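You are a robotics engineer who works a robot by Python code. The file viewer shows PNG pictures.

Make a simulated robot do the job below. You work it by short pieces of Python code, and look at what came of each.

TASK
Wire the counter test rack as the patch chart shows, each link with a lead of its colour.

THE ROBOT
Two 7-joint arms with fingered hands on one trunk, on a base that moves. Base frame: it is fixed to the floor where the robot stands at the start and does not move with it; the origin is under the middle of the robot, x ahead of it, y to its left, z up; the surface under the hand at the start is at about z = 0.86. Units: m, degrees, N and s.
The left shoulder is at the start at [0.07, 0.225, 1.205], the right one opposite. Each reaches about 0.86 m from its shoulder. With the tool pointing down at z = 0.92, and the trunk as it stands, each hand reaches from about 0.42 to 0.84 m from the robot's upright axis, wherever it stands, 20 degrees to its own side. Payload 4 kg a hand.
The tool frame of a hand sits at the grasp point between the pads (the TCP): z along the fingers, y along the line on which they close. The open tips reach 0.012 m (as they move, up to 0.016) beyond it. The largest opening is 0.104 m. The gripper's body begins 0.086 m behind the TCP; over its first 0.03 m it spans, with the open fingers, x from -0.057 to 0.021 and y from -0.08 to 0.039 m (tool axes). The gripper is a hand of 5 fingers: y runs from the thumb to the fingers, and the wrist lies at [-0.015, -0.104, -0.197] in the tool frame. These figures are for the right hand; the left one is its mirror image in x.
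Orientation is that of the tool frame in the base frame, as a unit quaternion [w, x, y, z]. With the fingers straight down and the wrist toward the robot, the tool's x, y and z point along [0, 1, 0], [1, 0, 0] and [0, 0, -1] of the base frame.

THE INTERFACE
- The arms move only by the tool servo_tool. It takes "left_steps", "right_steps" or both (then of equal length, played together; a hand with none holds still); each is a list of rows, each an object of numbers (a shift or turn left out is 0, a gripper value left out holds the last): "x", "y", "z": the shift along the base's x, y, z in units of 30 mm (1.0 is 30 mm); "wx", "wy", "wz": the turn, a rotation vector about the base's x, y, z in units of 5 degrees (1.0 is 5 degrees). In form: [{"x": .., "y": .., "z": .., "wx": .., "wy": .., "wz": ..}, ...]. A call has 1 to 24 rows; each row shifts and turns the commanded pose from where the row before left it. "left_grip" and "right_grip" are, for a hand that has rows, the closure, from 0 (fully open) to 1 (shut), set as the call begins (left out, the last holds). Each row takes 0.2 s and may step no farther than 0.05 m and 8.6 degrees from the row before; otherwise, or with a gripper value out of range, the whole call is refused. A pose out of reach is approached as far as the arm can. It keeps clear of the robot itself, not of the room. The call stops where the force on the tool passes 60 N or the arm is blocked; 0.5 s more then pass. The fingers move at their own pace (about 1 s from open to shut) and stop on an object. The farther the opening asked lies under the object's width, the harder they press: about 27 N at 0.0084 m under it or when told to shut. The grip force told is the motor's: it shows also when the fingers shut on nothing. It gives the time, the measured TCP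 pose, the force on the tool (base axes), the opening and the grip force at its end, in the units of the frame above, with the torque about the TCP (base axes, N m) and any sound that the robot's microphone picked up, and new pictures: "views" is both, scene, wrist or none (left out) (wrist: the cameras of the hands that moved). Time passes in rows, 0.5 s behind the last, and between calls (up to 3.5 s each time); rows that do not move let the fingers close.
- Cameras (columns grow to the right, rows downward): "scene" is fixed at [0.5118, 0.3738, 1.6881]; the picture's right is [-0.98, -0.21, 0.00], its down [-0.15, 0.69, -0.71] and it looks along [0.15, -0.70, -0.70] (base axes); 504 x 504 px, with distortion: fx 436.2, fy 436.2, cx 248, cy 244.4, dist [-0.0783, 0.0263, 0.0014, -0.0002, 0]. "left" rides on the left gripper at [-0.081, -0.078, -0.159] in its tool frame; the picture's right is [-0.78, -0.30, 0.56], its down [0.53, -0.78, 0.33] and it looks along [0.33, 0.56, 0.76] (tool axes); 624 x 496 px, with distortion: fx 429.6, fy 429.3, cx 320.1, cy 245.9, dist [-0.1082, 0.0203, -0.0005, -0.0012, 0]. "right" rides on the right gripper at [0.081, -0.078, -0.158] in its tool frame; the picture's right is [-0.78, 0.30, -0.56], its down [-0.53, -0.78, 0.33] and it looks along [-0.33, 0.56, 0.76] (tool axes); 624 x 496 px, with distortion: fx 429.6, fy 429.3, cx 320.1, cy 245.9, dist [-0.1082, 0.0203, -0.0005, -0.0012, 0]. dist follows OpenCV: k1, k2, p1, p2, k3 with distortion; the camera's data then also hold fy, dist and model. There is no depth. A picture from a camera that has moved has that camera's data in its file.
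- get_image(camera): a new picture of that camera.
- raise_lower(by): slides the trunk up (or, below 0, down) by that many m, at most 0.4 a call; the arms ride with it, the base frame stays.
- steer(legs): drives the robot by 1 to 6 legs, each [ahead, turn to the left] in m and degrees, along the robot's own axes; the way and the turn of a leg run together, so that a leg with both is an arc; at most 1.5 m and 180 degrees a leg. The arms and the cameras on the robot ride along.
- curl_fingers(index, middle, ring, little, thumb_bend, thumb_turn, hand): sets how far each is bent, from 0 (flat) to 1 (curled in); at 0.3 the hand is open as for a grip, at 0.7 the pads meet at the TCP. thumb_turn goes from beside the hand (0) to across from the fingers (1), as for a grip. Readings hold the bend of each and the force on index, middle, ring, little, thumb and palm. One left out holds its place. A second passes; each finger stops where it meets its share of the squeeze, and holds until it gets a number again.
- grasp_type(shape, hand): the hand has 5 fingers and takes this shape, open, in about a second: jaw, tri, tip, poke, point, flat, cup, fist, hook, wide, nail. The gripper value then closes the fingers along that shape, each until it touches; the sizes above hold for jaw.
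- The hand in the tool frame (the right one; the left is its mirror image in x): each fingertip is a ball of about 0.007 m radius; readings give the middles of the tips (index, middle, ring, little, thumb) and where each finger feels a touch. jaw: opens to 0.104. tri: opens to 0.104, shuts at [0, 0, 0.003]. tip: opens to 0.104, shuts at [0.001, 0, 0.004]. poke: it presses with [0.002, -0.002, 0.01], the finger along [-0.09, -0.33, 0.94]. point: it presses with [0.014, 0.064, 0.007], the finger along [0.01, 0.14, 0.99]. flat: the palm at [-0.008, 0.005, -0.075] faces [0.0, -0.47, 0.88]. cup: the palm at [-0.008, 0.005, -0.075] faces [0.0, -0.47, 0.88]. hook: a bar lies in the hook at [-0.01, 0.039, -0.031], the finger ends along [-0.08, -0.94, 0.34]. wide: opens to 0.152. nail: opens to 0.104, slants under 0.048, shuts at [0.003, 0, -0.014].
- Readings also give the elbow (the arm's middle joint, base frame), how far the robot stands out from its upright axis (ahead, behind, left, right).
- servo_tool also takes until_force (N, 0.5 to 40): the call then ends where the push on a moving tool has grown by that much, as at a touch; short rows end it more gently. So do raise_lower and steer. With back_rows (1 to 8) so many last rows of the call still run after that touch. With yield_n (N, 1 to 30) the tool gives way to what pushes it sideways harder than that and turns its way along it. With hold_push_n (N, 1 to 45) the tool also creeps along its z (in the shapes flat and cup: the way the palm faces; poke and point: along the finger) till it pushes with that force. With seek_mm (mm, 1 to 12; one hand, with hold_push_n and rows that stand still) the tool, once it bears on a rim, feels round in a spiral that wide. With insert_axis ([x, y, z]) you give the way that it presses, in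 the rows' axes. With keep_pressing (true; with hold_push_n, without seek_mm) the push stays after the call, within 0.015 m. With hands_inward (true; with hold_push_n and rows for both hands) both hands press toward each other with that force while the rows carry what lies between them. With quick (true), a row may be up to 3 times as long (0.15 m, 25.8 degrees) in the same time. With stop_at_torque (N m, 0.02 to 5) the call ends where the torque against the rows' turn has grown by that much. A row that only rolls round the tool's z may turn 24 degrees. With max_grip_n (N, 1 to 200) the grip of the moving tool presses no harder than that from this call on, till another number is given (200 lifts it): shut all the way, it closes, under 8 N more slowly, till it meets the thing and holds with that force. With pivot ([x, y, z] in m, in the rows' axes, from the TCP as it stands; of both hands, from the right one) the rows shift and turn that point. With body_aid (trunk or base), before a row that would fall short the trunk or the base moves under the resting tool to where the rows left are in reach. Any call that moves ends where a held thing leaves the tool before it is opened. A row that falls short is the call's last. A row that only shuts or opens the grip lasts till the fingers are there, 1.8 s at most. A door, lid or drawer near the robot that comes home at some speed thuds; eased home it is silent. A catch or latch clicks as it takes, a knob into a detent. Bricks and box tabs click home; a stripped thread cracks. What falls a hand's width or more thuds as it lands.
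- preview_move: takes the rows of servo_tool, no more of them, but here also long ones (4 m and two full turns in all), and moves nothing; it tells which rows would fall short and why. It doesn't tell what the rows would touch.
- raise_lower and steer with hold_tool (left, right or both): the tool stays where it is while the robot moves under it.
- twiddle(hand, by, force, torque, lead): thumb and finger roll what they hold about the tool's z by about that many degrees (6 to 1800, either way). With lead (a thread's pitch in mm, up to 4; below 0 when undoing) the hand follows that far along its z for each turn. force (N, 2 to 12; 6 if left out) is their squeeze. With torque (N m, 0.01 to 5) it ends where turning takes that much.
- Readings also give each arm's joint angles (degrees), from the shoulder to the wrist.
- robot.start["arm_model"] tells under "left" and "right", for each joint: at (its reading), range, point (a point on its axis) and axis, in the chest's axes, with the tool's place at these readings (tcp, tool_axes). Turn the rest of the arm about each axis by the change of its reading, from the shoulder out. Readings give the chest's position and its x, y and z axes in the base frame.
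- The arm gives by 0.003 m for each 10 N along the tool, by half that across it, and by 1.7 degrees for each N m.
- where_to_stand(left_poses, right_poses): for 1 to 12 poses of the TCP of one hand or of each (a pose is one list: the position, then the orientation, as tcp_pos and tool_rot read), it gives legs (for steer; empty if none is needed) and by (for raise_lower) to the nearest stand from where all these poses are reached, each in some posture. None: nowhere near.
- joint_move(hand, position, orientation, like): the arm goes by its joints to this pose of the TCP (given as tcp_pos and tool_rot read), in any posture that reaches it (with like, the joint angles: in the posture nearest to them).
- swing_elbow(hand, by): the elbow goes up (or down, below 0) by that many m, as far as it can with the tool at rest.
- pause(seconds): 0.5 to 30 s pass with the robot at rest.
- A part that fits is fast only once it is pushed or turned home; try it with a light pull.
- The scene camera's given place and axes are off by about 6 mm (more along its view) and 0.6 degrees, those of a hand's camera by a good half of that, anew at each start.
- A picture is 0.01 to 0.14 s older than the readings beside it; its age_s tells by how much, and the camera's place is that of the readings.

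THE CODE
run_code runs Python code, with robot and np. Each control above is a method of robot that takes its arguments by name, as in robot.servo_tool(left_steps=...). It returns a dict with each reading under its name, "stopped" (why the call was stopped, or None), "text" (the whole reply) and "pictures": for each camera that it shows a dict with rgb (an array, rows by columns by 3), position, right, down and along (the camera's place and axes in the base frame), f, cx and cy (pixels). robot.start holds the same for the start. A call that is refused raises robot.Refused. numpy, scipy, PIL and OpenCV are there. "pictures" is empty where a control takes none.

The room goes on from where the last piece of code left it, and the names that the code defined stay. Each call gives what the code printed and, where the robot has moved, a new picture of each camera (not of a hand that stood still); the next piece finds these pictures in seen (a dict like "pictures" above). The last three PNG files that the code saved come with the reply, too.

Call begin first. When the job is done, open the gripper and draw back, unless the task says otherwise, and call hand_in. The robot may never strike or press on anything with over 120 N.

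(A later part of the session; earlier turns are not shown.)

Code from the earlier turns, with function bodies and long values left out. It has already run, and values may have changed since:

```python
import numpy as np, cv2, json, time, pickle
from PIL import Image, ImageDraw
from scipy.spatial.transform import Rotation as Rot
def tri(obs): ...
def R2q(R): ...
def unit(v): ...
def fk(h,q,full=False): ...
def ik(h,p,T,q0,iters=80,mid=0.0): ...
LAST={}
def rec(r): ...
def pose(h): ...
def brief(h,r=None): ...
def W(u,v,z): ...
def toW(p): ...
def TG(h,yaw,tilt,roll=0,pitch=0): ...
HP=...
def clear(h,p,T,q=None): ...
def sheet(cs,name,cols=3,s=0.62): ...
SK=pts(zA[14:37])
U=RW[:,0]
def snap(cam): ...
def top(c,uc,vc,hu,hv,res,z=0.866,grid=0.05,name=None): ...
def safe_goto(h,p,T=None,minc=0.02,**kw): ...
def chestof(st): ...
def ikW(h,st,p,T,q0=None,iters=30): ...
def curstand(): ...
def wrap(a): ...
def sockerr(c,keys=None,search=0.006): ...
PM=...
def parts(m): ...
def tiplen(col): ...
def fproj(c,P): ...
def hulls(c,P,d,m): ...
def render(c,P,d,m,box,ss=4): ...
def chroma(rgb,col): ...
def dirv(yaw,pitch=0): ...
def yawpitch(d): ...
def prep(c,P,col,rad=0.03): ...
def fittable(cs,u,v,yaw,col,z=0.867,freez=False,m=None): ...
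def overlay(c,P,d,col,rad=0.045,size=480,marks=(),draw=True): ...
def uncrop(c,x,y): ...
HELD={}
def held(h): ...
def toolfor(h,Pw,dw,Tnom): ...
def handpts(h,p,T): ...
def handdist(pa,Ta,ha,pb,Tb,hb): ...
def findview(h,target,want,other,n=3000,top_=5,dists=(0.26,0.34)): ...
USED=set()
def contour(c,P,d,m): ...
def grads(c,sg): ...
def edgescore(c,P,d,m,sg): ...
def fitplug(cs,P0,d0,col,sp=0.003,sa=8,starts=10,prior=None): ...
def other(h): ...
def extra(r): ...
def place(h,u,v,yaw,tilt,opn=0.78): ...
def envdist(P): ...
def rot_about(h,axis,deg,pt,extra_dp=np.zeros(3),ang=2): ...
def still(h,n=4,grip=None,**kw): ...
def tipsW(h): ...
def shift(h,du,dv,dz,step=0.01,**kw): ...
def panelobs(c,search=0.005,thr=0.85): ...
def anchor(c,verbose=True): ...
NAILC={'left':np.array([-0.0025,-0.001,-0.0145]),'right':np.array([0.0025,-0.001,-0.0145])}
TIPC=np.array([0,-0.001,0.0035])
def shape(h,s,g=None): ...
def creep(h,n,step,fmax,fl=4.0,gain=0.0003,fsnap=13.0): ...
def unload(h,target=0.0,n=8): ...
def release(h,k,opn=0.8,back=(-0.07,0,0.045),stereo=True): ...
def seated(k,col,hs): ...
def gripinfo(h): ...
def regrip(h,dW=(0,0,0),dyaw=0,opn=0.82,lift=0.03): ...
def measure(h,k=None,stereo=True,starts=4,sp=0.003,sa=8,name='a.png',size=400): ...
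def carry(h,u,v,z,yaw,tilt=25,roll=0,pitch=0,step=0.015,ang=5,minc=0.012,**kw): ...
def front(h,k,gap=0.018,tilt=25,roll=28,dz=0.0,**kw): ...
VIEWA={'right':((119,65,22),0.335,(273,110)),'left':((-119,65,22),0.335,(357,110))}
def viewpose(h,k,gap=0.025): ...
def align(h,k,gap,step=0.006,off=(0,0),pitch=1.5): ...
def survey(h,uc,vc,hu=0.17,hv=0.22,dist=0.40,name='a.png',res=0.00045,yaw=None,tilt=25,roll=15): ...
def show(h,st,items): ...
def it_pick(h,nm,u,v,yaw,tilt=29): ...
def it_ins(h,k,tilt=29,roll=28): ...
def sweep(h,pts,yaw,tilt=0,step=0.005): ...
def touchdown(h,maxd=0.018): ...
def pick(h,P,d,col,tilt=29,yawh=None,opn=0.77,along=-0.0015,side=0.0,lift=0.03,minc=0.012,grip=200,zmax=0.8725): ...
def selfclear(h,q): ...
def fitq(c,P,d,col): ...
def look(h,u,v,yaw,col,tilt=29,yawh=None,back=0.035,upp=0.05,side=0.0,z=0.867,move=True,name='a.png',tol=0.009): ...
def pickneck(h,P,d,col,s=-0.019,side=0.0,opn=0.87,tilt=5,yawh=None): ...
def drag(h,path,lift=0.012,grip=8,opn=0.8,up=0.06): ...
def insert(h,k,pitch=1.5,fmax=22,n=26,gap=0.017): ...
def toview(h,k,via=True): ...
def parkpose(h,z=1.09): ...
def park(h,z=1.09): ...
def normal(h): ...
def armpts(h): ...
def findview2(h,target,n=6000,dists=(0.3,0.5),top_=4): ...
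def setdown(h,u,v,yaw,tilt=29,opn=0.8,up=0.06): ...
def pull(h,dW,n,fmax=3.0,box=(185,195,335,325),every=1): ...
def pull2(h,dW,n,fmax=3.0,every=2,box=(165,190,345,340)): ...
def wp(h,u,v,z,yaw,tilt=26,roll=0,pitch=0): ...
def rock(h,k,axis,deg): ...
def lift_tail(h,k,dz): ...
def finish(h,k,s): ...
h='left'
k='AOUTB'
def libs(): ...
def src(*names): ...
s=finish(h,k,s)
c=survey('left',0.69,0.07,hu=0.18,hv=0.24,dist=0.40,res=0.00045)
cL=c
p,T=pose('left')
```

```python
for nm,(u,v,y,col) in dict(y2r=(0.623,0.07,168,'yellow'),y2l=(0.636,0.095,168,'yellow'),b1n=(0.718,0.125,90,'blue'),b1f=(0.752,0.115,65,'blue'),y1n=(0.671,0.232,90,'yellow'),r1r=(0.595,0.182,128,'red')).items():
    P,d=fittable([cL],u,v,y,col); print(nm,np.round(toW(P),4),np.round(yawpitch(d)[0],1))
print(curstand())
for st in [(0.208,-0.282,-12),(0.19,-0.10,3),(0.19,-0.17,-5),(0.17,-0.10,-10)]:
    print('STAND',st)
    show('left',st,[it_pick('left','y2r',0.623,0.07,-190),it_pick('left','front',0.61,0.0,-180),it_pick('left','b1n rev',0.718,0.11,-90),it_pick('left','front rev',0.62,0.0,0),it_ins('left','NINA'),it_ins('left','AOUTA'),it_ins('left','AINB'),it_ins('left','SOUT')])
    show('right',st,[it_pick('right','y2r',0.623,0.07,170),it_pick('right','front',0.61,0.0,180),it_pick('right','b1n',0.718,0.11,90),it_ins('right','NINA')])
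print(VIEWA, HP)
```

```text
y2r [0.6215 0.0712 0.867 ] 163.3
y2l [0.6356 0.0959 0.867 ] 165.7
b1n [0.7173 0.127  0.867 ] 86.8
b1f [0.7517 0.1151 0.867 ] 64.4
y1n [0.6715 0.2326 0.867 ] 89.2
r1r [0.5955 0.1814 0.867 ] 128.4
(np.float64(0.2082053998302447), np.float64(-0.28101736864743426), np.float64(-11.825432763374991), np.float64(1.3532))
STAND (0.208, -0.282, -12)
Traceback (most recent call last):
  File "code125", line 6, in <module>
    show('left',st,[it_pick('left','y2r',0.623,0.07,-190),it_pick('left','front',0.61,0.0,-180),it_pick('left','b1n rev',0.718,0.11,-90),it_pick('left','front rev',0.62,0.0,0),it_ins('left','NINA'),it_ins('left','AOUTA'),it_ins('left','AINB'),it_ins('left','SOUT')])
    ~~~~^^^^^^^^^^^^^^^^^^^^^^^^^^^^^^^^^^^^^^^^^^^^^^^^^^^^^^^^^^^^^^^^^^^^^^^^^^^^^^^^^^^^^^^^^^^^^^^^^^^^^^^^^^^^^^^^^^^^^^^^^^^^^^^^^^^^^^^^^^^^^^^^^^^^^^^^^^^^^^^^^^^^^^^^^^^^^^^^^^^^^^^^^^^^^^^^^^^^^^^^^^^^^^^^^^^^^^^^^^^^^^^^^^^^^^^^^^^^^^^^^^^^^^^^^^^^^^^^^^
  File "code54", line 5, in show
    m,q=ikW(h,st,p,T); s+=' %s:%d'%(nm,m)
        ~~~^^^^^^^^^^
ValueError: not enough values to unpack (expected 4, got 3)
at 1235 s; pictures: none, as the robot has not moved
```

```python
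for st in [(0.208,-0.282,-12,1.353),(0.19,-0.10,3,1.353),(0.19,-0.17,-5,1.353),(0.17,-0.10,-10,1.353)]:
    print('STAND',st)
    show('left',st,[it_pick('left','y2r',0.623,0.07,-190),it_pick('left','front',0.61,0.0,-180),it_pick('left','b1n rev',0.718,0.11,-90),it_pick('left','front rev',0.62,0.0,0),it_ins('left','NINA'),it_ins('left','AOUTA'),it_ins('left','AINB'),it_ins('left','SOUT')])
    show('right',st,[it_pick('right','y2r',0.623,0.07,165),it_pick('right','front',0.61,0.0,180),it_pick('right','b1n',0.718,0.11,90),it_ins('right','NINA')])
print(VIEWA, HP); src('ikW','handpts','handdist','pathclear','Tgrip')
```

```text
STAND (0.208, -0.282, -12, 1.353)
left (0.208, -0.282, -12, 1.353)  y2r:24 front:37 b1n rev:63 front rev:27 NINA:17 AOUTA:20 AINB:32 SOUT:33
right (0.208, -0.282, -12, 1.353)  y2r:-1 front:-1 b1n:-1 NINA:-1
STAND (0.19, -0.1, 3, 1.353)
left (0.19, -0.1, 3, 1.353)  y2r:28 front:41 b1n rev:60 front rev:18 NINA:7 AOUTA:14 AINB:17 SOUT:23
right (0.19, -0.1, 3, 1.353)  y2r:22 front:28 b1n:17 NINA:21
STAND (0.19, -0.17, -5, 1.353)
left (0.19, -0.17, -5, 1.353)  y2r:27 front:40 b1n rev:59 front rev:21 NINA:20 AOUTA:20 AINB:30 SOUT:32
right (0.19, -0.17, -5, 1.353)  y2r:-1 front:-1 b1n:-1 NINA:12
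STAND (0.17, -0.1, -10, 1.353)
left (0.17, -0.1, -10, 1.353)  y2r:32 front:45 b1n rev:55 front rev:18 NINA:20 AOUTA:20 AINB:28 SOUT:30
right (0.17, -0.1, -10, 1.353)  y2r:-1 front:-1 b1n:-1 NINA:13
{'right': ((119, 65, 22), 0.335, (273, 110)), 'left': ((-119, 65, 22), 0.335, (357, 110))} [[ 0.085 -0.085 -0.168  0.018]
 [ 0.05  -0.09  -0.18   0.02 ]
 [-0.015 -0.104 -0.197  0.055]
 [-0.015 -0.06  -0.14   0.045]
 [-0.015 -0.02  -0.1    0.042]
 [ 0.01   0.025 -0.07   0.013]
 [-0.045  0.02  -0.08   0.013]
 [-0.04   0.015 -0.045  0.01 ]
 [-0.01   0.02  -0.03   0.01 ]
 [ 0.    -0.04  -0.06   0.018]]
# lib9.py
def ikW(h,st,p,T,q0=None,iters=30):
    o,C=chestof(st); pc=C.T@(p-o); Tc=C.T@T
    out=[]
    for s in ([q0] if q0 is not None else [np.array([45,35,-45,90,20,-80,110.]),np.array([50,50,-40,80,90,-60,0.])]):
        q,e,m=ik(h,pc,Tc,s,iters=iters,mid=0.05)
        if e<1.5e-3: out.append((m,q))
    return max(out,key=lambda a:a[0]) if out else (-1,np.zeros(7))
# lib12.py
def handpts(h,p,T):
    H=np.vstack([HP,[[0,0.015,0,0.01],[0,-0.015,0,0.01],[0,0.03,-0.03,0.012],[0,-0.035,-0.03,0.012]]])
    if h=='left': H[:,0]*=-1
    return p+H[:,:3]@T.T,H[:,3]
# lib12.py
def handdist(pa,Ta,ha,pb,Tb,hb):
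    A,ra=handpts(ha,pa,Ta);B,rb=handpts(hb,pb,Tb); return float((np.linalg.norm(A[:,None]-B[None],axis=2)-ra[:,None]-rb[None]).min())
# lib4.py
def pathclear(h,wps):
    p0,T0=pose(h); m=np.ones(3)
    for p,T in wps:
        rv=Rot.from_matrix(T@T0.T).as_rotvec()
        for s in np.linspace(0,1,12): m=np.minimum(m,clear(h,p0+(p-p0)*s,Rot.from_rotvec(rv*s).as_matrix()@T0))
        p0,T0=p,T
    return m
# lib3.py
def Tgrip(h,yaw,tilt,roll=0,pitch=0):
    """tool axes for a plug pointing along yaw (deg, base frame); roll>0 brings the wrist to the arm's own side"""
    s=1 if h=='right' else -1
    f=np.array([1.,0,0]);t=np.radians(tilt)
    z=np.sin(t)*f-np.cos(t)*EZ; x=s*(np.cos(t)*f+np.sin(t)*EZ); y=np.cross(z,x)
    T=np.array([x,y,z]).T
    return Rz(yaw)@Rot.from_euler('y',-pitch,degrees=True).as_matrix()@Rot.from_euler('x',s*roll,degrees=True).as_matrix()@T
at 1235 s; pictures: none, as the robot has not moved
```

```python
open('lib27.py','w').write('''
def plugclear(h,p,T,keys=None):
    A,r=handpts(h,p,T); best=(1,None)
    for k_ in (keys or USED):
        S=np.array([SK[k_]-U*s for s in np.linspace(0.005,0.042,6)])
        d=(np.linalg.norm(A[:,None]-S[None],axis=2)-r[:,None]-0.007).min()
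        if d<best[0]: best=(round(float(d),4),k_)
    return best
''')
exec(open('lib27.py').read())
h='left'
safe_goto(h,W(0.60,-0.03,1.08),TG(h,-110,15)); normal(h)
shape(h,'tip',0.82)
safe_goto(h,W(0.63,0.04,1.0),TG(h,-190,5))
P,d,c,im=look(h,0.6215,0.0712,163.3,'yellow',tilt=5,yawh=-196.7,back=0.02)
brief(h)
```

```text
posture [-48.3, 55.2, 41.8, 139.5, 69.4, -60.0, 18.8] -> [ 13. 116. -52. 139.  35. -11.  76.]
[14.9, 115.8, -53.5, 139.7, 36.7, -11.5, 74.3]
Traceback (most recent call last):
  File "code127", line 15, in <module>
    P,d,c,im=look(h,0.6215,0.0712,163.3,'yellow',tilt=5,yawh=-196.7,back=0.02)
             ~~~~^^^^^^^^^^^^^^^^^^^^^^^^^^^^^^^^^^^^^^^^^^^^^^^^^^^^^^^^^^^^^
RuntimeError: left hand would fall short: row 1 (row 1: joint 1 at its end (1 is at the shoulder); short by 0.017 m and 1.0 degrees; another posture of the arm reaches the last pose; with body_aid the robot looks for a place from which the rows are in reach)
left fingertips at the last pose, as now bent (base frame): [[0.62, -0.143, 0.917], [0.641, -0.135, 0.967], [0.657, -0.141, 0.973], [0.667, -0.147, 0.98], [0.638, -0.116, 0.918]][0.0795 0.1123 0.1267]
at 1246 s; pictures: scene, left
```

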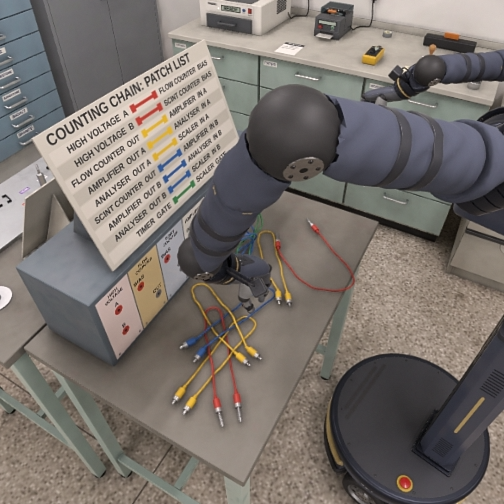

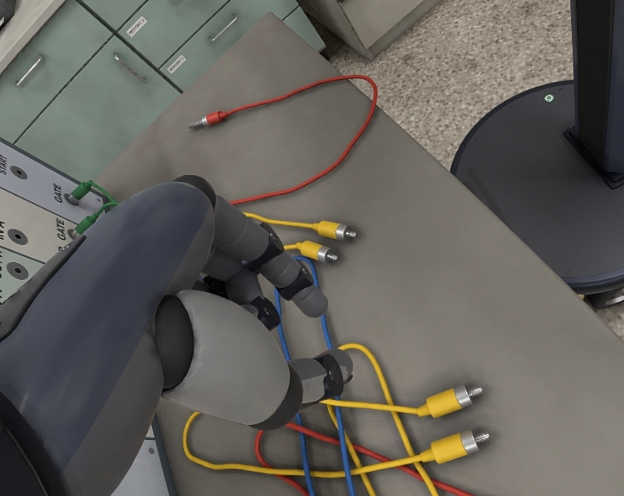

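```python
brief(h); st=curstand(); print(st)
for nm,(p,T) in dict(here=(W(0.63,0.04,1.06),TG(h,-190,5)),a=(W(0.62,0.08,1.06),TG(h,-150,5)),b=(W(0.62,0.07,0.88),TG(h,-196,5)),c=(W(0.61,0.0,0.88),TG(h,-180,31))).items():
    print(nm,ikW(h,st,p,T))
print(robot.start['arm_model']['left'] if False else [j['range'] for j in robot.start['arm_model']['left']['joints']] if 'joints' in robot.start['arm_model']['left'] else robot.start['arm_model']['left'].keys())
```

```text
left t 1245.8 p [0.6143, -0.1501, 0.9998] F [1.0, 0.5, 0.0] gap 0.0164 gf 0.1 ff [0.0, 0.0, 0.0, 0.0, 0.0, 0.0] q [-47.4, 126.1, -12.1, 99.6, 0.6, 46.3, 47.5]  
(np.float64(0.20745349978156905), np.float64(-0.28062411768837425), np.float64(-11.825432763374991), np.float64(1.3514))
here (38.05525035373135, array([ 30.7634,  91.1472, -48.8236, 103.7446, 125.9447, -70.6969, -85.9411]))
a (29.571801785764762, array([ 45.7331, 107.4314, -75.105 , 112.2392, 134.4282, -41.6342, -68.7741]))
b (47.0958109198946, array([  16.8317,   73.0307,  -49.8496,   81.8377,  116.9042,  -66.9272, -106.7377]))
c (33.853455712392446, array([ 24.3984,  59.4743, -50.5201,  72.8729, 112.8836, -81.1465, -74.8881]))
dict_keys(['at', 'range', 'point', 'axis', 'slides', 'tcp', 'tool_axes'])
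at 1246 s; pictures: none, as the robot has not moved
```

```python
open('lib27.py','a').write('''
def jsim(h,q1,q0=None):
    q0=np.array(LAST[h+'_joint angles'] if q0 is None else q0,float); o,C=chestof(curstand()); m=np.ones(3); P=[]
    for s in np.linspace(0,1,25):
        q=q0+(q1-q0)*s; p,T=fk(h,q)[:2]; p=o+C@p; T=C@T; m=np.minimum(m,clear(h,p,T,q)); P.append(toW(p))
    P=np.array(P); return np.round(m,3),np.round(P.min(0),2),np.round(P.max(0),2)
''')
exec(open('lib27.py').read())
for nm,(p,T) in dict(a=(W(0.60,0.10,1.06),TG(h,-180,25)),b=(W(0.60,0.15,1.05),TG(h,-140,25)),c=(W(0.62,0.12,1.05),TG(h,-100,20))).items():
    m,q=ikW(h,st,p,T,q0=np.array([25,55,-45,95,110,-75,-60.])); print(nm,m,np.round(q),jsim(h,q))
```

```text
a 28.36744416007224 [ 14.  89. -34.  90. 131. -87. -79.] (array([0.159, 0.042, 0.055]), array([0.6 , 0.04, 1.  ]), array([0.81, 0.28, 1.06]))
b 11.55633262076654 [ 45. 103. -81.  90. 152. -62. -74.] (array([0.16 , 0.074, 0.086]), array([0.6 , 0.04, 1.  ]), array([0.78, 0.34, 1.08]))
c 24.06288652446156 [ 54. 115. -92. 115. 140. -20. -35.] (array([0.16 , 0.111, 0.122]), array([0.62, 0.04, 1.  ]), array([0.74, 0.23, 1.1 ]))
at 1246 s; pictures: none, as the robot has not moved
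```

```python
src('ik'); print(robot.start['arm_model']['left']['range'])
o,C=chestof(st)
for nm,(p,T) in dict(a=(W(0.60,0.12,1.02),TG(h,-170,15)),b=(W(0.60,0.15,1.03),TG(h,-130,15)),c=(W(0.62,0.15,1.03),TG(h,-100,20))).items():
  for seed in ([20,55,-35,95,110,-70,-60.],[-10,50,10,100,95,-70,-40.]):
    q,e,m=ik(h,C.T@(p-o),C.T@T,np.array(seed),iters=40,mid=0.0); print(nm,round(e,4),round(m),np.round(q),jsim(h,q))
```

```text
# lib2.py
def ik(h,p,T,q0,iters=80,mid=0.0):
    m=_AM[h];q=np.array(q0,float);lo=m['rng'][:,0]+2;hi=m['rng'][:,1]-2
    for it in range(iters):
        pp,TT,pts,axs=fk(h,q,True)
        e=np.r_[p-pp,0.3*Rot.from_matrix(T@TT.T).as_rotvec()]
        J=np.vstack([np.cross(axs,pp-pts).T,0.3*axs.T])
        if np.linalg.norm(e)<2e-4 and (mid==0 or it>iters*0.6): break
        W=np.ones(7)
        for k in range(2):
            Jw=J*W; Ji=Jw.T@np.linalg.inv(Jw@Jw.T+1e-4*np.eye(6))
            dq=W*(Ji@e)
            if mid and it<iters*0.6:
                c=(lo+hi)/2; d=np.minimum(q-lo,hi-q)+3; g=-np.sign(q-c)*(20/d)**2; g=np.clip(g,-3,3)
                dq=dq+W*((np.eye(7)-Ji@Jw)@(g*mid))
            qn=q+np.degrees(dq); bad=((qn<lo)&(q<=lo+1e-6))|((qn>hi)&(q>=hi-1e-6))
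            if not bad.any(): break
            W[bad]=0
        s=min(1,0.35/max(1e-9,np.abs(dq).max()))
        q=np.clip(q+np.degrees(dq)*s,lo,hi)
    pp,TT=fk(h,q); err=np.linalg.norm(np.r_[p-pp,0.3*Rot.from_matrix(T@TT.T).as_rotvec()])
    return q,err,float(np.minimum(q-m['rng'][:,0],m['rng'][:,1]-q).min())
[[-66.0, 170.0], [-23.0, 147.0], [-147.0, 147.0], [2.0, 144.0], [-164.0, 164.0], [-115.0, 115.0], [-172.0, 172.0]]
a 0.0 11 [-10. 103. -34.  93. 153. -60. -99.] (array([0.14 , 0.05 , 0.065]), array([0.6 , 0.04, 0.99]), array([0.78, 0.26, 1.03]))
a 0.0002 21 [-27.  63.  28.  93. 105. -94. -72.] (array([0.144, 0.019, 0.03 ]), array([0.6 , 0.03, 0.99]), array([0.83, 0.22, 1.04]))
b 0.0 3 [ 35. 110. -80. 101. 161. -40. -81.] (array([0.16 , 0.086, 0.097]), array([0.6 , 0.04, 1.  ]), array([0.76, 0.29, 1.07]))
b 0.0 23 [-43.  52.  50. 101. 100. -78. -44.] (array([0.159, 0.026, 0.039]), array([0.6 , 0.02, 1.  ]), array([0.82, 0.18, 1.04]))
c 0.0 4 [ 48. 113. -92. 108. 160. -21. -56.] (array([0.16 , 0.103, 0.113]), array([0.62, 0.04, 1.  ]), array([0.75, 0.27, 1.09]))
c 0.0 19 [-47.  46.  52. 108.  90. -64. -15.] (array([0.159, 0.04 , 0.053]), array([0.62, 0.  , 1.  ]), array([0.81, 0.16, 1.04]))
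at 1246 s; pictures: none, as the robot has not moved
```

```python
safe_goto(h,W(0.60,0.02,1.08),TG(h,-110,15)); brief(h)
p,T=pose(h); o,C=chestof(curstand())
q,e,m=ik(h,C.T@(p-o),C.T@T,np.array([-42,52,42,135,69,-60,19.]),iters=40); js=jsim(h,q); print(e,m,np.round(q),js)
if e<2e-3 and js[0].min()>0.06:
    r=rec(robot.joint_move(hand=h,position=p.tolist(),orientation=R2q(T),like=q.tolist())); extra(r); brief(h)
```

```text
left t 1249.1 p [0.5766, -0.1599, 1.0791] F [-0.5, -1.1, 0.5] gap 0.0164 gf 0.1 ff [0.0, 0.0, 0.0, 0.0, 0.0, 0.1] q [11.5, 122.6, -58.0, 133.6, 42.6, 2.7, 66.8]  
0.00011486391367311102 10.731516629151457 [-50.  50.  50. 133.  79. -64.   5.] (array([0.217, 0.169, 0.182]), array([ 0.6 , -0.12,  1.06]), array([0.65, 0.02, 1.08]))
left t 1252.7 p [0.5757, -0.1601, 1.0793] F [0.3, -0.3, 0.3] gap 0.0164 gf 0.0 ff [0.0, 0.1, 0.0, 0.0, 0.2, 0.1] q [-48.5, 48.7, 49.1, 133.0, 79.1, -65.3, 4.2]
at 1253 s; pictures: scene, left
```

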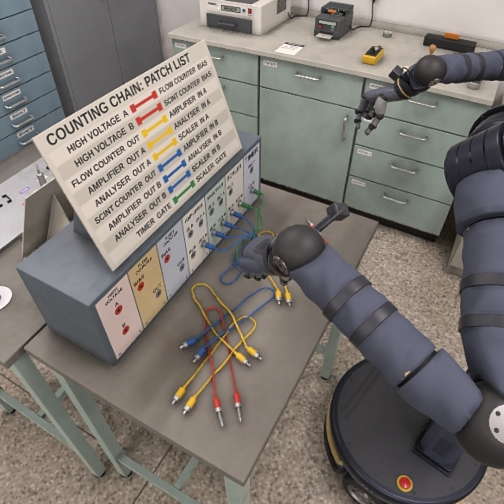

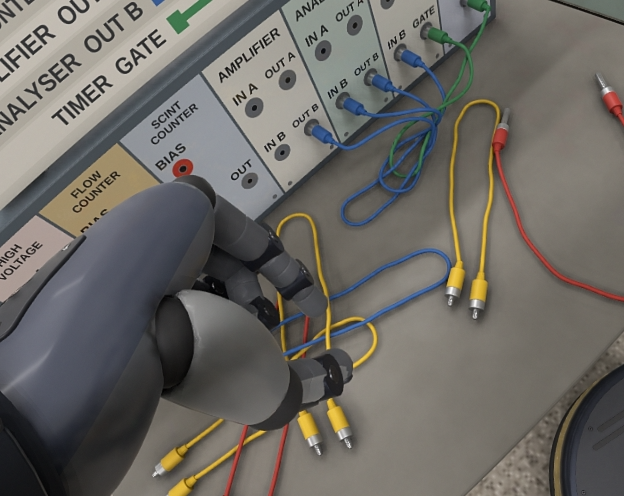

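```python
open('lib27.py','a').write('''
def normal(h):
    q=LAST[h+'_joint angles']
    if q[1]>72 or q[0]<-15:
        p,T=pose(h);o,C=chestof(curstand());qq,e,m=ik(h,C.T@(p-o),C.T@T,np.array([30,45,-35,120,35,-85,70.]),iters=40)
        js=jsim(h,qq); print('posture',q,'->',np.round(qq),js[0])
        if e<2e-3 and p[2]>1.04 and qq[1]<70 and js[0].min()>0.06: r=rec(robot.joint_move(hand=h,position=p.tolist(),orientation=R2q(T),like=qq.tolist())); extra(r)
        print(LAST[h+'_joint angles'])
''')
exec(open('lib27.py').read())
safe_goto(h,W(0.64,0.07,0.96),TG(h,-130,5)); brief(h)
P,d,c,im=look(h,0.6215,0.0712,163.3,'yellow',tilt=5,yawh=-196.7,back=0.02)
brief(h)
```

```text
left t 1254.2 p [0.6324, -0.1254, 0.9606] F [-0.4, 0.0, 0.6] gap 0.0164 gf 0.1 ff [0.0, 0.0, 0.1, 0.0, 0.1, 0.0] q [-39.3, 54.7, 26.9, 109.4, 83.1, -53.5, -34.1]  
plug [0.6234 0.0704 0.867 ] 164.0 cover 0.95 selfclear 0.044
left t 1257.3 p [0.6321, -0.1297, 0.92] F [0.1, -0.4, 0.6] gap 0.0164 gf 0.1 ff [0.0, 0.0, 0.0, 0.0, 0.1, 0.1] q [0.9, 59.7, -10.3, 83.5, 96.7, -88.2, -98.4]
at 1257 s; pictures: scene, left, a.png
```

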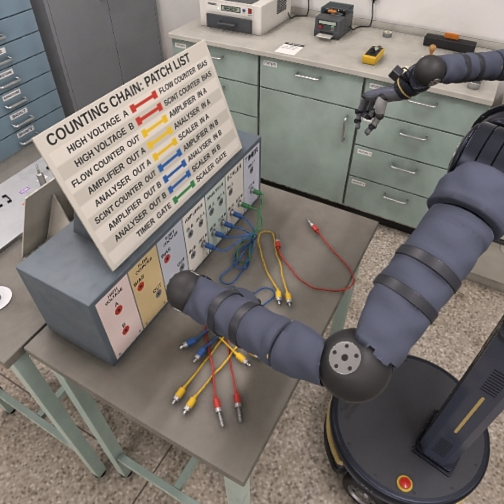

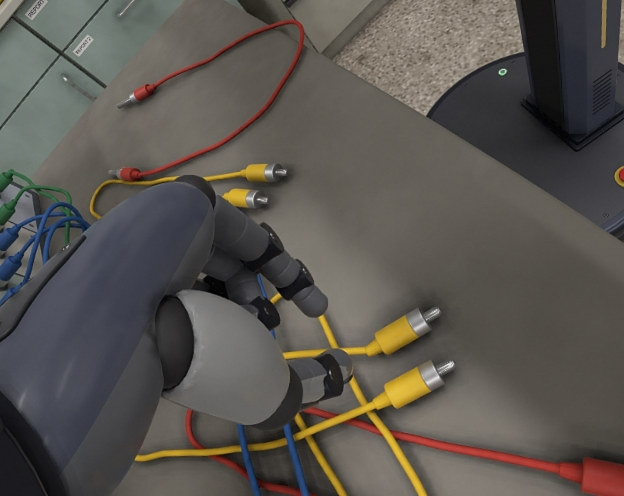

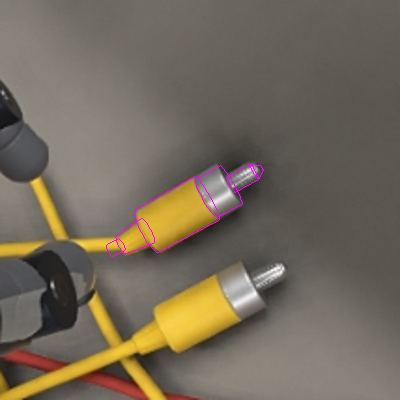

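```python
ok,im=pickneck(h,P,d,'yellow',s=0.012,opn=0.805,yawh=-196)
Image.fromarray(im).save('a.png'); print(ok)
```

```text
gap 0.0181
True tips z [0.8693 0.8717] [2.4, 0.0, 0.1, 0.1, 0.0, 0.0] [[-0.003, 0.0189, 0.0136], None, None, None, None]
True
at 1264 s; pictures: scene, left, a.png
```

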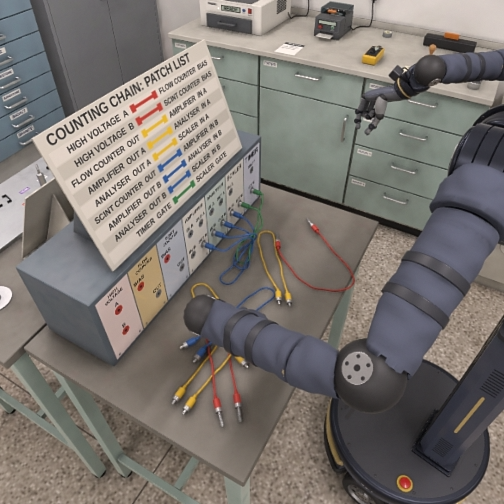

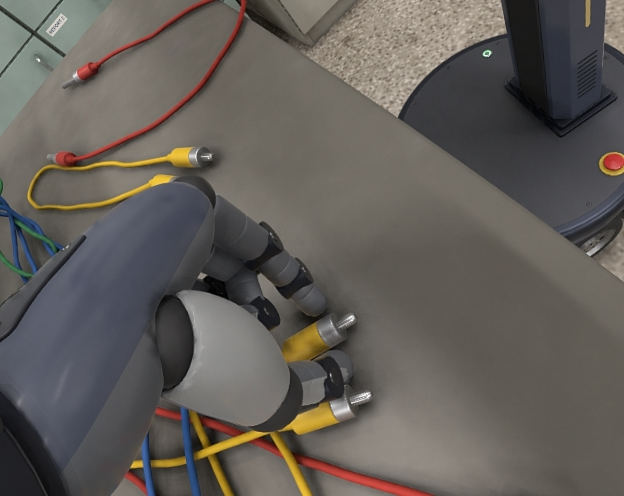

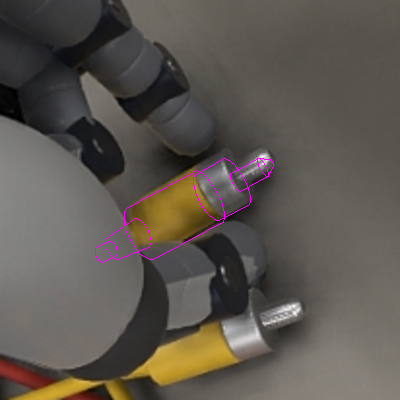

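```python
im=drag(h,[(-0.008,-0.068,16)],lift=0.008,opn=0.78)
c=snap(h); top(c,0.65,0.02,0.1,0.14,0.0004,name='b.png'); Image.fromarray(im).save('a.png')
```

```text
left t 1267.1 p [0.6064, -0.1146, 0.8803] F [0.1, 0.2, 0.0] gap 0.0093 gf 7.8 ff [6.5, 0.0, 0.1, 0.1, 6.5, 0.0] q [-6.6, 59.0, -9.2, 84.4, 94.5, -82.1, -100.6]  
left t 1269.3 p [0.5787, -0.1759, 0.8804] F [0.4, 0.0, -0.7] gap 0.0093 gf 7.6 ff [6.5, 0.0, 0.0, 0.1, 6.6, 0.1] q [-13.6, 56.2, -6.4, 97.0, 90.2, -69.4, -78.3]
at 1275 s; pictures: scene, left, b.png, a.png
```

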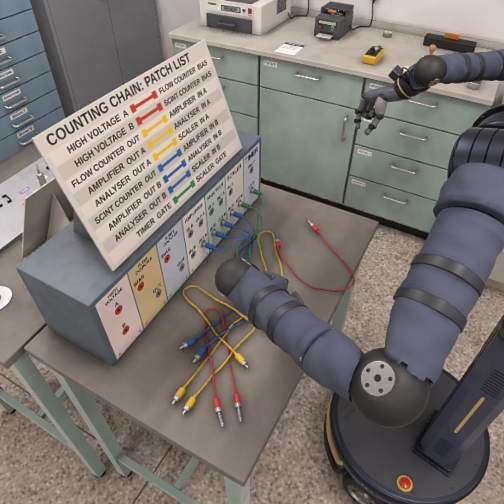

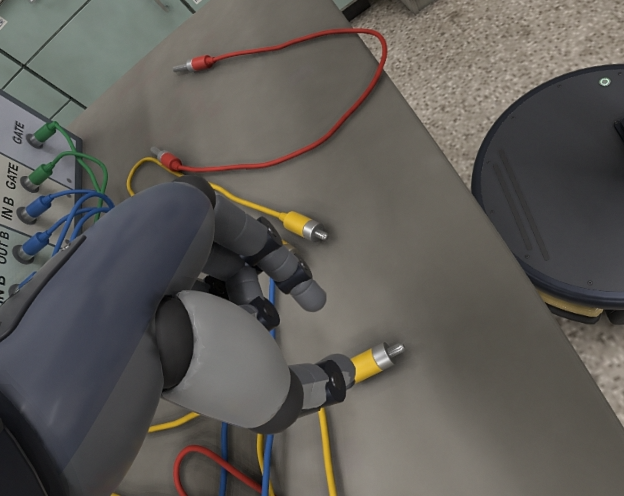

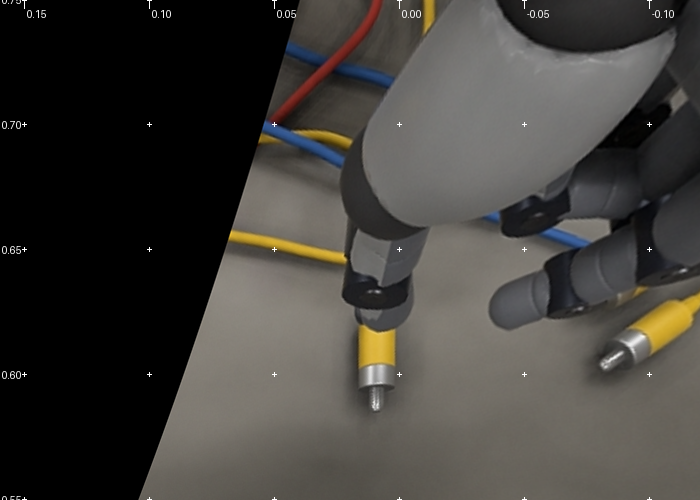

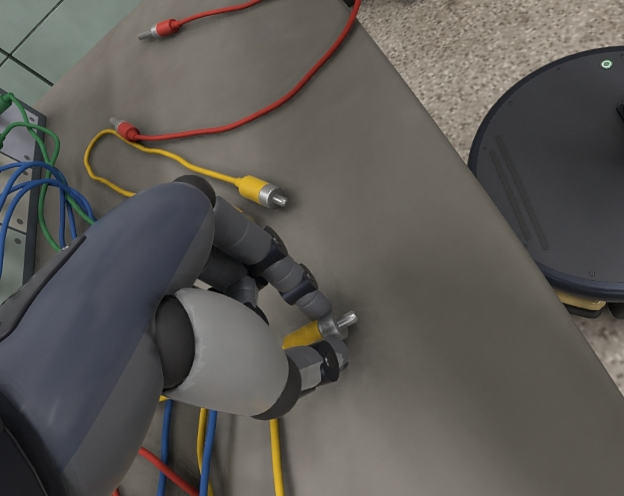

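```python
shape(h,'nail',0.77)
P,d,c,im=look(h,0.614,0.009,180,'yellow',tilt=31,yawh=-180,name=None)
y=yawpitch(d)[0]; yh=y-360 if y>0 else y
ok=pick(h,P,d,'yellow',tilt=31,along=-0.002,yawh=yh); print(ok)
```

```text
plug [0.6131 0.009  0.867 ] 178.3 cover 0.97 selfclear 0.029
touch True tips z [0.8706 0.8718] ff [0.0, 0.0, 0.0, 0.1, 0.0, 0.0] Fz 2.85
left t 1291.0 p [0.5841, -0.1737, 0.8868] F [0.1, -0.7, -0.2] gap 0.0036 gf 11.9 ff [12.1, 0.0, 0.2, 0.1, 11.7, 0.0] q [11.8, 49.8, -21.7, 73.2, 94.3, -96.0, -72.1]  
contacts below tip centres mm [4.6 3.9] gap 0.0036 N 12.1
fit [180, 138] moved [-1.3  2.6 -0.5] yaw/pitch [170.2  -3.9] loc [ -5.1  -3.5 -11.3]
True
at 1291 s; pictures: scene, left, a.png
```

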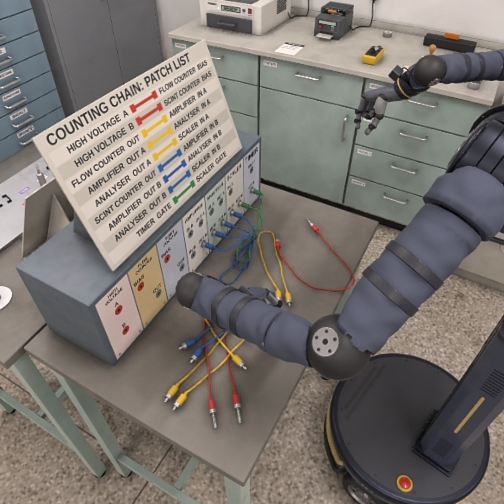

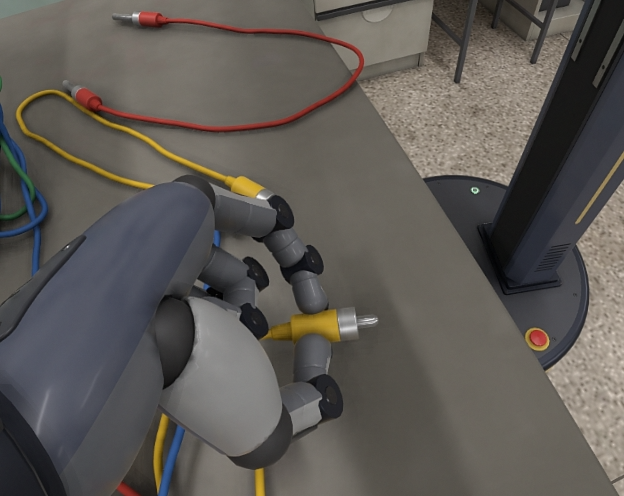

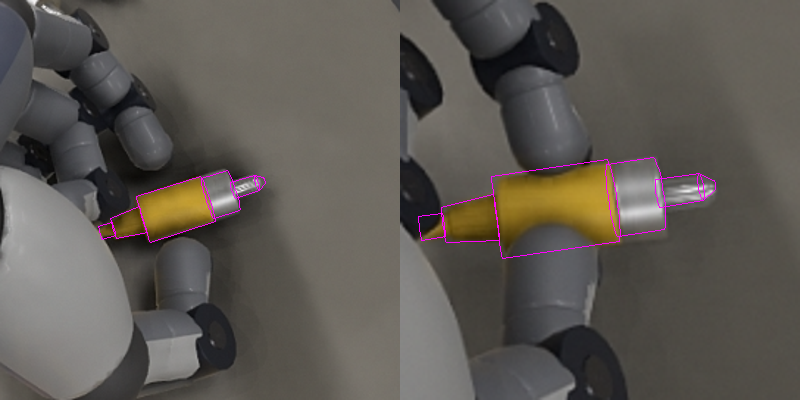

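```python
src('regrip'); print(np.round(tipsW(h),4)); p,T=pose(h); print(np.round(np.array([toW(p+T@np.array(t)) for t in LAST[h+'_fingertips']]),4)); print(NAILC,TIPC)
```

```text
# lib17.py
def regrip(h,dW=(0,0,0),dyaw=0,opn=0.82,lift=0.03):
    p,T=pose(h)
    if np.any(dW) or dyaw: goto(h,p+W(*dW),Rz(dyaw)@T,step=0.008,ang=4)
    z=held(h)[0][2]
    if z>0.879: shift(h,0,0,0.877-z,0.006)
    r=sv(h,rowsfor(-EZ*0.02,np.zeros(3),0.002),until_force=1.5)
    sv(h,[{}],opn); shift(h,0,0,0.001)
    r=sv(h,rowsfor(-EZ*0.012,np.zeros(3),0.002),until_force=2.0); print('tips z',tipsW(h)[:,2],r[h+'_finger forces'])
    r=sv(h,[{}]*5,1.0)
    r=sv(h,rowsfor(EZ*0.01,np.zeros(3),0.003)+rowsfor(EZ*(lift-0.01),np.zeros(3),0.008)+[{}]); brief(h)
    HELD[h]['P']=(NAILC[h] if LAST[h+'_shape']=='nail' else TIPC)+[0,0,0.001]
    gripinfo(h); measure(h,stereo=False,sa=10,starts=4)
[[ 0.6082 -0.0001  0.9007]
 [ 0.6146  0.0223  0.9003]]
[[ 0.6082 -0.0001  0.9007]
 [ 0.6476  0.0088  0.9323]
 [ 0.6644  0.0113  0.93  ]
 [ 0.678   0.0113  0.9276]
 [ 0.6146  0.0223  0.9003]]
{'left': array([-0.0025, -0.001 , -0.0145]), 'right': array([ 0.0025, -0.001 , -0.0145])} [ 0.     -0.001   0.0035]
at 1291 s; pictures: none, as the robot has not moved
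```

```python
regrip(h,dW=(-0.024,-0.008,0),dyaw=8,opn=0.80)
```

```text
tips z [0.8685 0.8704] [0.1, 0.0, 0.0, 0.0, 0.1, 0.0]
left t 1302.4 p [0.5592, -0.1728, 0.8866] F [-0.1, 0.6, -0.2] gap 0.0081 gf 27.2 ff [24.8, 0.0, 0.0, 0.1, 25.1, 0.0] q [1.8, 52.3, -16.2, 80.8, 97.4, -88.5, -65.8]  
contacts below tip centres mm [0.1 1. ] gap 0.0081 N 24.8
fit [186, 110] moved [ 2.  -1.6 -0.1] yaw/pitch [-175.8    6.6] loc [ -0.9   0.8 -14.4]
at 1302 s; pictures: scene, left, a.png
```

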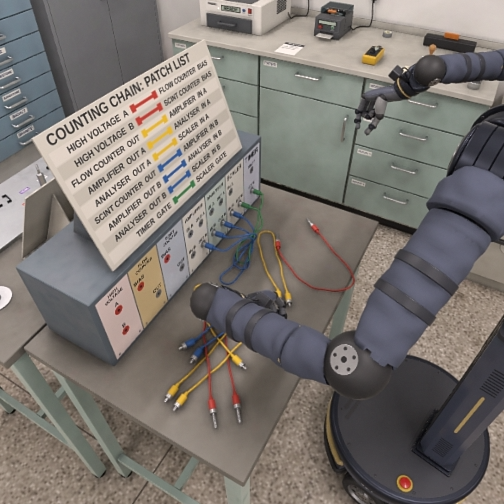

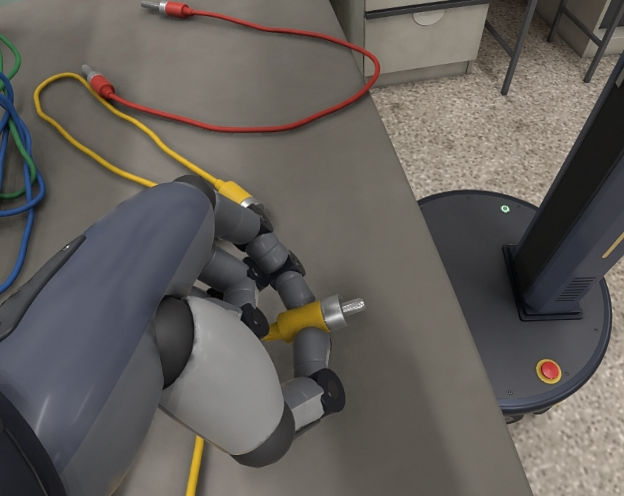

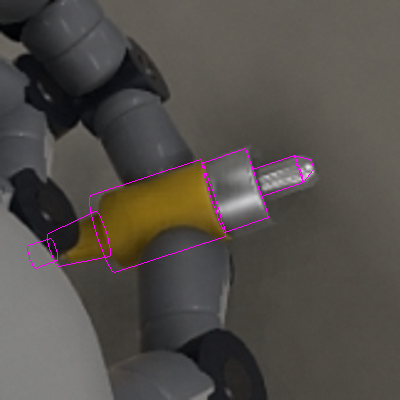

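```python
k='NINA'
HELD[h]['d']=TG(h,0,31).T@U
carry(h,0.61,-0.01,0.94,-170,31); brief(h)
carry(h,0.67,-0.07,0.96,-115,31); brief(h)
carry(h,0.72,-0.13,0.98,-55,31,14); brief(h)
carry(h,0.76,-0.16,0.995,0,31,28); brief(h)
front(h,k,tilt=31); print(plugclear(h,*pose(h)))
pv,Tv=viewpose('right',k); print(toW(pv),plugclear('right',pv,Tv),clear('right',pv,Tv))
```

```text
left t 1303.7 p [0.5731, -0.1906, 0.9276] F [0.2, 0.1, -0.5] gap 0.0081 gf 27.5 ff [24.8, 0.0, 0.1, 0.0, 25.1, 0.0] q [2.2, 54.2, -13.0, 85.5, 100.8, -88.6, -58.9]  
left t 1306.4 p [0.6138, -0.2716, 0.9458] F [0.4, -0.7, 0.5] gap 0.0079 gf 26.9 ff [24.8, 0.1, 0.0, 0.1, 24.8, 0.0] q [-17.1, 52.3, -0.2, 106.8, 83.2, -47.4, -4.3]  
left t 1309.5 p [0.6455, -0.3466, 0.9678] F [0.2, 0.0, -0.5] gap 0.0079 gf 26.8 ff [24.9, 0.0, 0.1, 0.0, 24.9, 0.1] q [-5.7, 22.1, -3.8, 121.8, 12.3, -77.8, 75.7]  
left t 1312.3 p [0.6808, -0.3892, 0.985] F [-0.2, 0.1, -0.3] gap 0.0079 gf 26.7 ff [24.8, 0.1, 0.0, 0.0, 24.8, 0.0] q [11.6, 11.2, -15.6, 112.2, -8.1, -104.2, 130.8]  
clear when home [0.1225 0.0228 0.0451] q [19.8, 12.0, -15.6, 100.6, -5.4, -99.7, 130.4] F [-0.1494  0.4771 -0.6   ] gap 0.0079
(0.0351, 'NINB')
[ 0.7367 -0.3134  1.0364] (0.0824, 'TGATE') [0.1448 0.0434 0.0683]
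at 1314 s; pictures: scene, left
```

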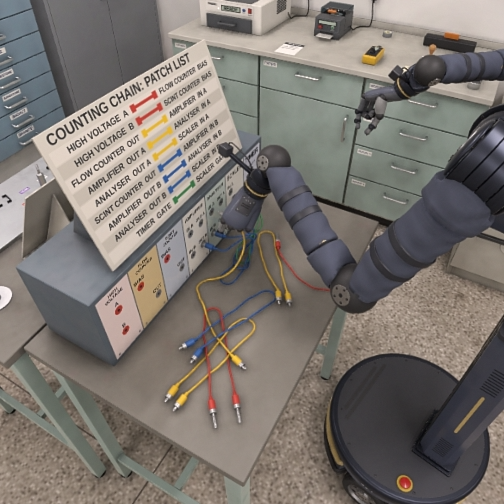

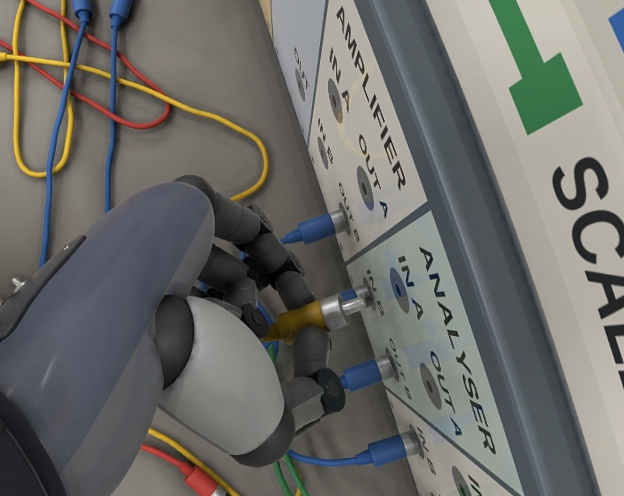

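```python
toview('right',k); brief('right'); ims=measure(h,k)
```

```text
view [ 0.7367 -0.3134  1.0364] hands apart 0.108
right t 1319.1 p [0.6086, -0.5183, 1.0367] F [-0.2, -0.4, 0.3] gap 0.0192 gf 0.0 ff [0.1, 0.1, 0.0, 0.0, 0.0, 0.0] q [52.5, 13.3, -58.5, 60.4, 103.4, -65.7, 18.0]  
left anch 17 med 0.04 shift [0.3 1.5 0.2]
right anch 20 med 0.05 shift [ 0.2  1.2 -0.5]
fit [301, 300] moved [ 0.1 -2.7 -1.8] yaw/pitch [0.2 9.4] loc [  0.5  -0.8 -11.8] TIP-socket [-17.3  -0.6   3. ]
at 1319 s; pictures: scene, right, a.png
```

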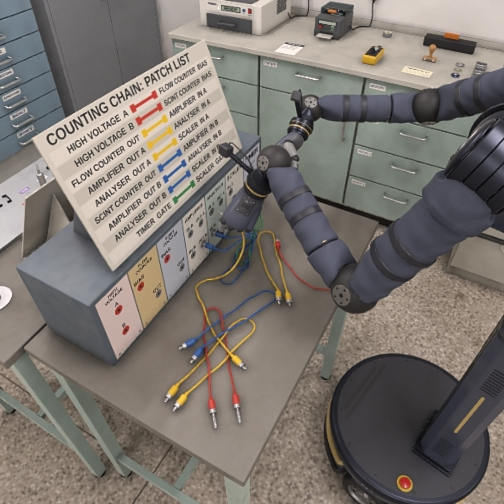

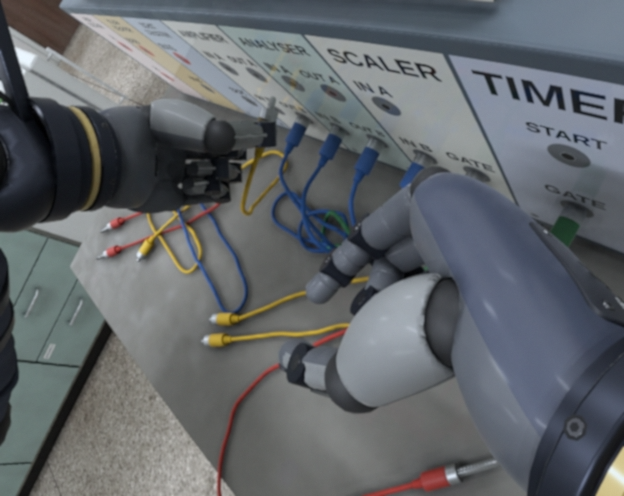

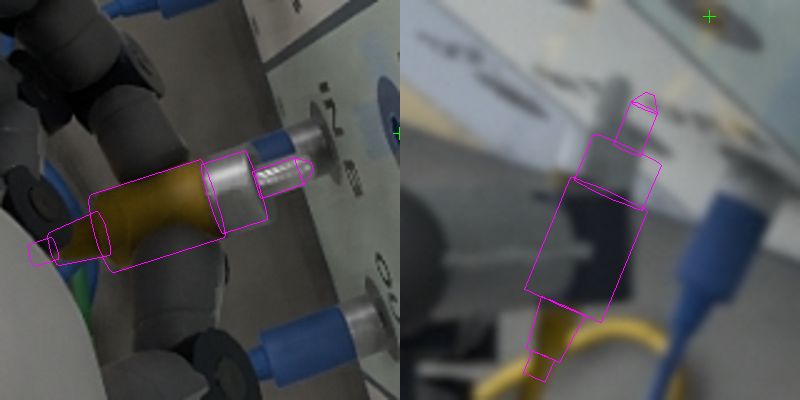

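```python
src('uncrop','tri','fitplug','edgescore')
cs=HELD[h]['cs']
```

```text
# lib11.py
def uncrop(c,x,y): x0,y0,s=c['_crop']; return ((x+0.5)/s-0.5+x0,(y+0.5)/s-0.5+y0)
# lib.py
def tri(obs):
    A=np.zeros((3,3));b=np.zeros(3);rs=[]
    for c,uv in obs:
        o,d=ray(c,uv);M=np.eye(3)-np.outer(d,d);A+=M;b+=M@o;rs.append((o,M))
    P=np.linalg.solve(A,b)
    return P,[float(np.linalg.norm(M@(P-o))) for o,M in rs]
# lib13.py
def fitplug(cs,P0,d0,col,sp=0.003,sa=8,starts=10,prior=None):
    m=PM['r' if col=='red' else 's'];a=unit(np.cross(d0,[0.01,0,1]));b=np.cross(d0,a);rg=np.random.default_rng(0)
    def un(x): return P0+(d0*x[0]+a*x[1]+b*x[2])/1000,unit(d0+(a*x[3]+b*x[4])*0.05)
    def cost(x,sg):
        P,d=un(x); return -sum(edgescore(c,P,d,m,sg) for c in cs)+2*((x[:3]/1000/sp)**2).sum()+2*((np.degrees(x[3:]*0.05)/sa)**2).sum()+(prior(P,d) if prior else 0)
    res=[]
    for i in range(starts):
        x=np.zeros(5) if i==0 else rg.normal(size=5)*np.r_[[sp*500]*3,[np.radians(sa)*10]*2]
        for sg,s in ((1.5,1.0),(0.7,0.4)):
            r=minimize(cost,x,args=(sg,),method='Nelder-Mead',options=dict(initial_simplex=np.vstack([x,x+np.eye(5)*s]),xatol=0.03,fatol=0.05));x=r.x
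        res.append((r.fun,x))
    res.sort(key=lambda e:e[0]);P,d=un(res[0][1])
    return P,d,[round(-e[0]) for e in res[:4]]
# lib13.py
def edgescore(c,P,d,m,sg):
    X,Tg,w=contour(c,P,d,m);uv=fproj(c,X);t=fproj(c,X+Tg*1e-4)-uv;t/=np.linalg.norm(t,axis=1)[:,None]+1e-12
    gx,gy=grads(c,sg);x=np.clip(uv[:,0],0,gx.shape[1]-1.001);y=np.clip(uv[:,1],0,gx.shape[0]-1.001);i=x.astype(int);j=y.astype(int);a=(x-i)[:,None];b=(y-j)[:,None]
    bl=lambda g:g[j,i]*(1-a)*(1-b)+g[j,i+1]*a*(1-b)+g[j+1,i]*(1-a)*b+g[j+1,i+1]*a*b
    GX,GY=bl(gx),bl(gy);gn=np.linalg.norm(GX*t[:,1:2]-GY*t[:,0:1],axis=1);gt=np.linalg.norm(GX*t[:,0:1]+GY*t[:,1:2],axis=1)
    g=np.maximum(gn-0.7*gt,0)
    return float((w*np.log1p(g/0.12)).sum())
at 1319 s; pictures: none, as the robot has not moved
```

```python
open('lib27.py','a').write('''
def refit(h,k,dps=(-10,0,10,20),name='a.png'):
    H=HELD[h];cs=H['cs'];col=H['col'];p,T=pose(h);sh=H['shift'];pc=p+sh+T@(NAILC[h]+[0,0,0.001]);out=[]
    ax=unit(np.cross(H['dw'],-T[:,2]));s0=(H['Pw']-pc)@H['dw']
    for dp in dps:
        d0=Rot.from_rotvec(ax*np.radians(dp)).apply(H['dw']);P,d,sc=fitplug(cs,pc+d0*s0,d0,col,sp=0.003,sa=8,starts=2)
        e=sum(edgescore(c,P,d,PM['r' if col=='red' else 's'],0.7) for c in cs);out.append((e,P,d))
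        print(' try',dp,round(e),np.round(yawpitch(d),1),np.round(toW(P+d*tiplen(col)-SK[k])*1000,1))
    e,P,d=max(out,key=lambda a:a[0]);H.update(P=T.T@(P-sh-p),d=T.T@d,Pw=P,dw=d)
    print('best',np.round(yawpitch(d),1),'loc',np.round(H['P']*1000,1),'TIP-socket',np.round(toW(P+d*tiplen(col)-SK[k])*1000,1))
    ims=[overlay(c,P,d,col,0.035 if col!='red' else 0.045,400,marks=[SK[k]]) for c in cs]
    if name: sheet(ims,name,len(ims),1)
    return ims
''')
exec(open('lib27.py').read())
Pt,e=tri([(cs[0],uncrop(cs[0],313,169)),(cs[1],uncrop(cs[1],620-400,76))]); print('manual tip',np.round(toW(Pt-SK[k])*1000,1),e)
ims=refit(h,k)
```

```text
manual tip [-18.4  -0.6  10.2] [9.613728964105401e-05, 9.613728964082028e-05]
 try -10 305 [-0.1  9.3] [-17.2  -0.9   3.1]
 try 0 320 [ 0.5 18.9] [-17.6  -0.3   9.2]
 try 10 324 [ 0.4 19.3] [-17.7  -0.4  10.5]
 try 20 322 [ 0.8 20.2] [-17.7  -0.2  10.4]
best [ 0.4 19.3] loc [ -1.5  -2.  -13.6] TIP-socket [-17.7  -0.4  10.5]
at 1319 s; pictures: a.png
```

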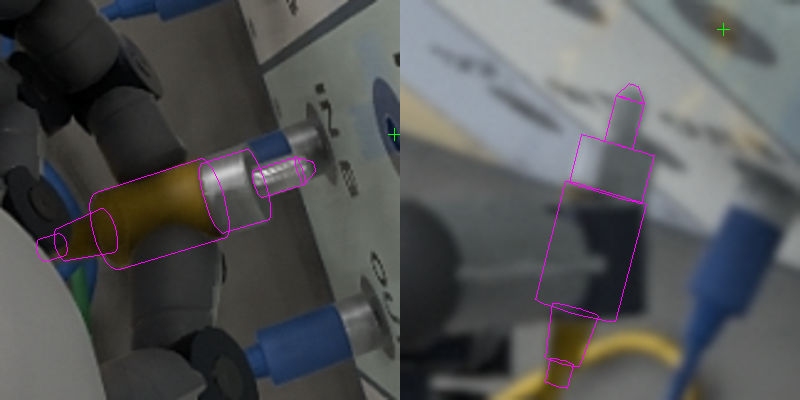

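```python
open('lib27.py','a').write('''
def homeclear(h,k,pitch=0.0):
    H=HELD[h];P,d=H['Pw'],H['dw'];p,T=pose(h);p=p+H['shift'];D=dirv(0,pitch)
    ax=np.cross(d,D);s=np.linalg.norm(ax);rv=ax/max(s,1e-9)*np.arctan2(s,d@D);Rr=Rot.from_rotvec(rv)
    ph=SK[k]-U*0.018+Rr.apply(p-P);Th=Rr.as_matrix()@T
    return np.round(clear(h,ph,Th),4),plugclear(h,ph,Th)
''')
exec(open('lib27.py').read())
for pt in (0,2,4,6): print(pt,homeclear(h,k,pt))
```

```text
0 (array([ 0.1282,  0.0068, -0.0037]), (0.034, 'NINB'))
2 (array([0.1276, 0.0088, 0.003 ]), (0.034, 'NINB'))
4 (array([0.1269, 0.0108, 0.0098]), (0.034, 'NINB'))
6 (array([0.1263, 0.0128, 0.0165]), (0.0341, 'NINB'))
at 1319 s; pictures: none, as the robot has not moved
```

```python
align(h,k,0.017,pitch=3.5); ims=measure(h,k,name=None); ims=refit(h,k,dps=(-8,0,8)); print(homeclear(h,k,3.5))
```

```text
clear when home [0.1254 0.0102 0.0075]
left no anchors
right anch 16 med 0.11 shift [ 0.3  1.1 -0.5]
fit [328, 328] moved [-1.   1.6 -0.5] yaw/pitch [0.7 2.5] loc [ -0.8  -0.2 -14.1] TIP-socket [-16.5   1.3  -2. ]
 try -8 288 [ 0.4 -6.2] [-17.6   1.   -7. ]
 try 0 329 [0.7 2.4] [-16.5   1.3  -2. ]
 try 8 329 [0.7 3. ] [-16.4   1.3  -1.7]
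best [0.7 2.4] loc [ -0.8  -0.2 -14.2] TIP-socket [-16.5   1.3  -2. ]
(array([0.1271, 0.0108, 0.0121]), (0.0343, 'NINB'))
at 1321 s; pictures: scene, left, a.png
```

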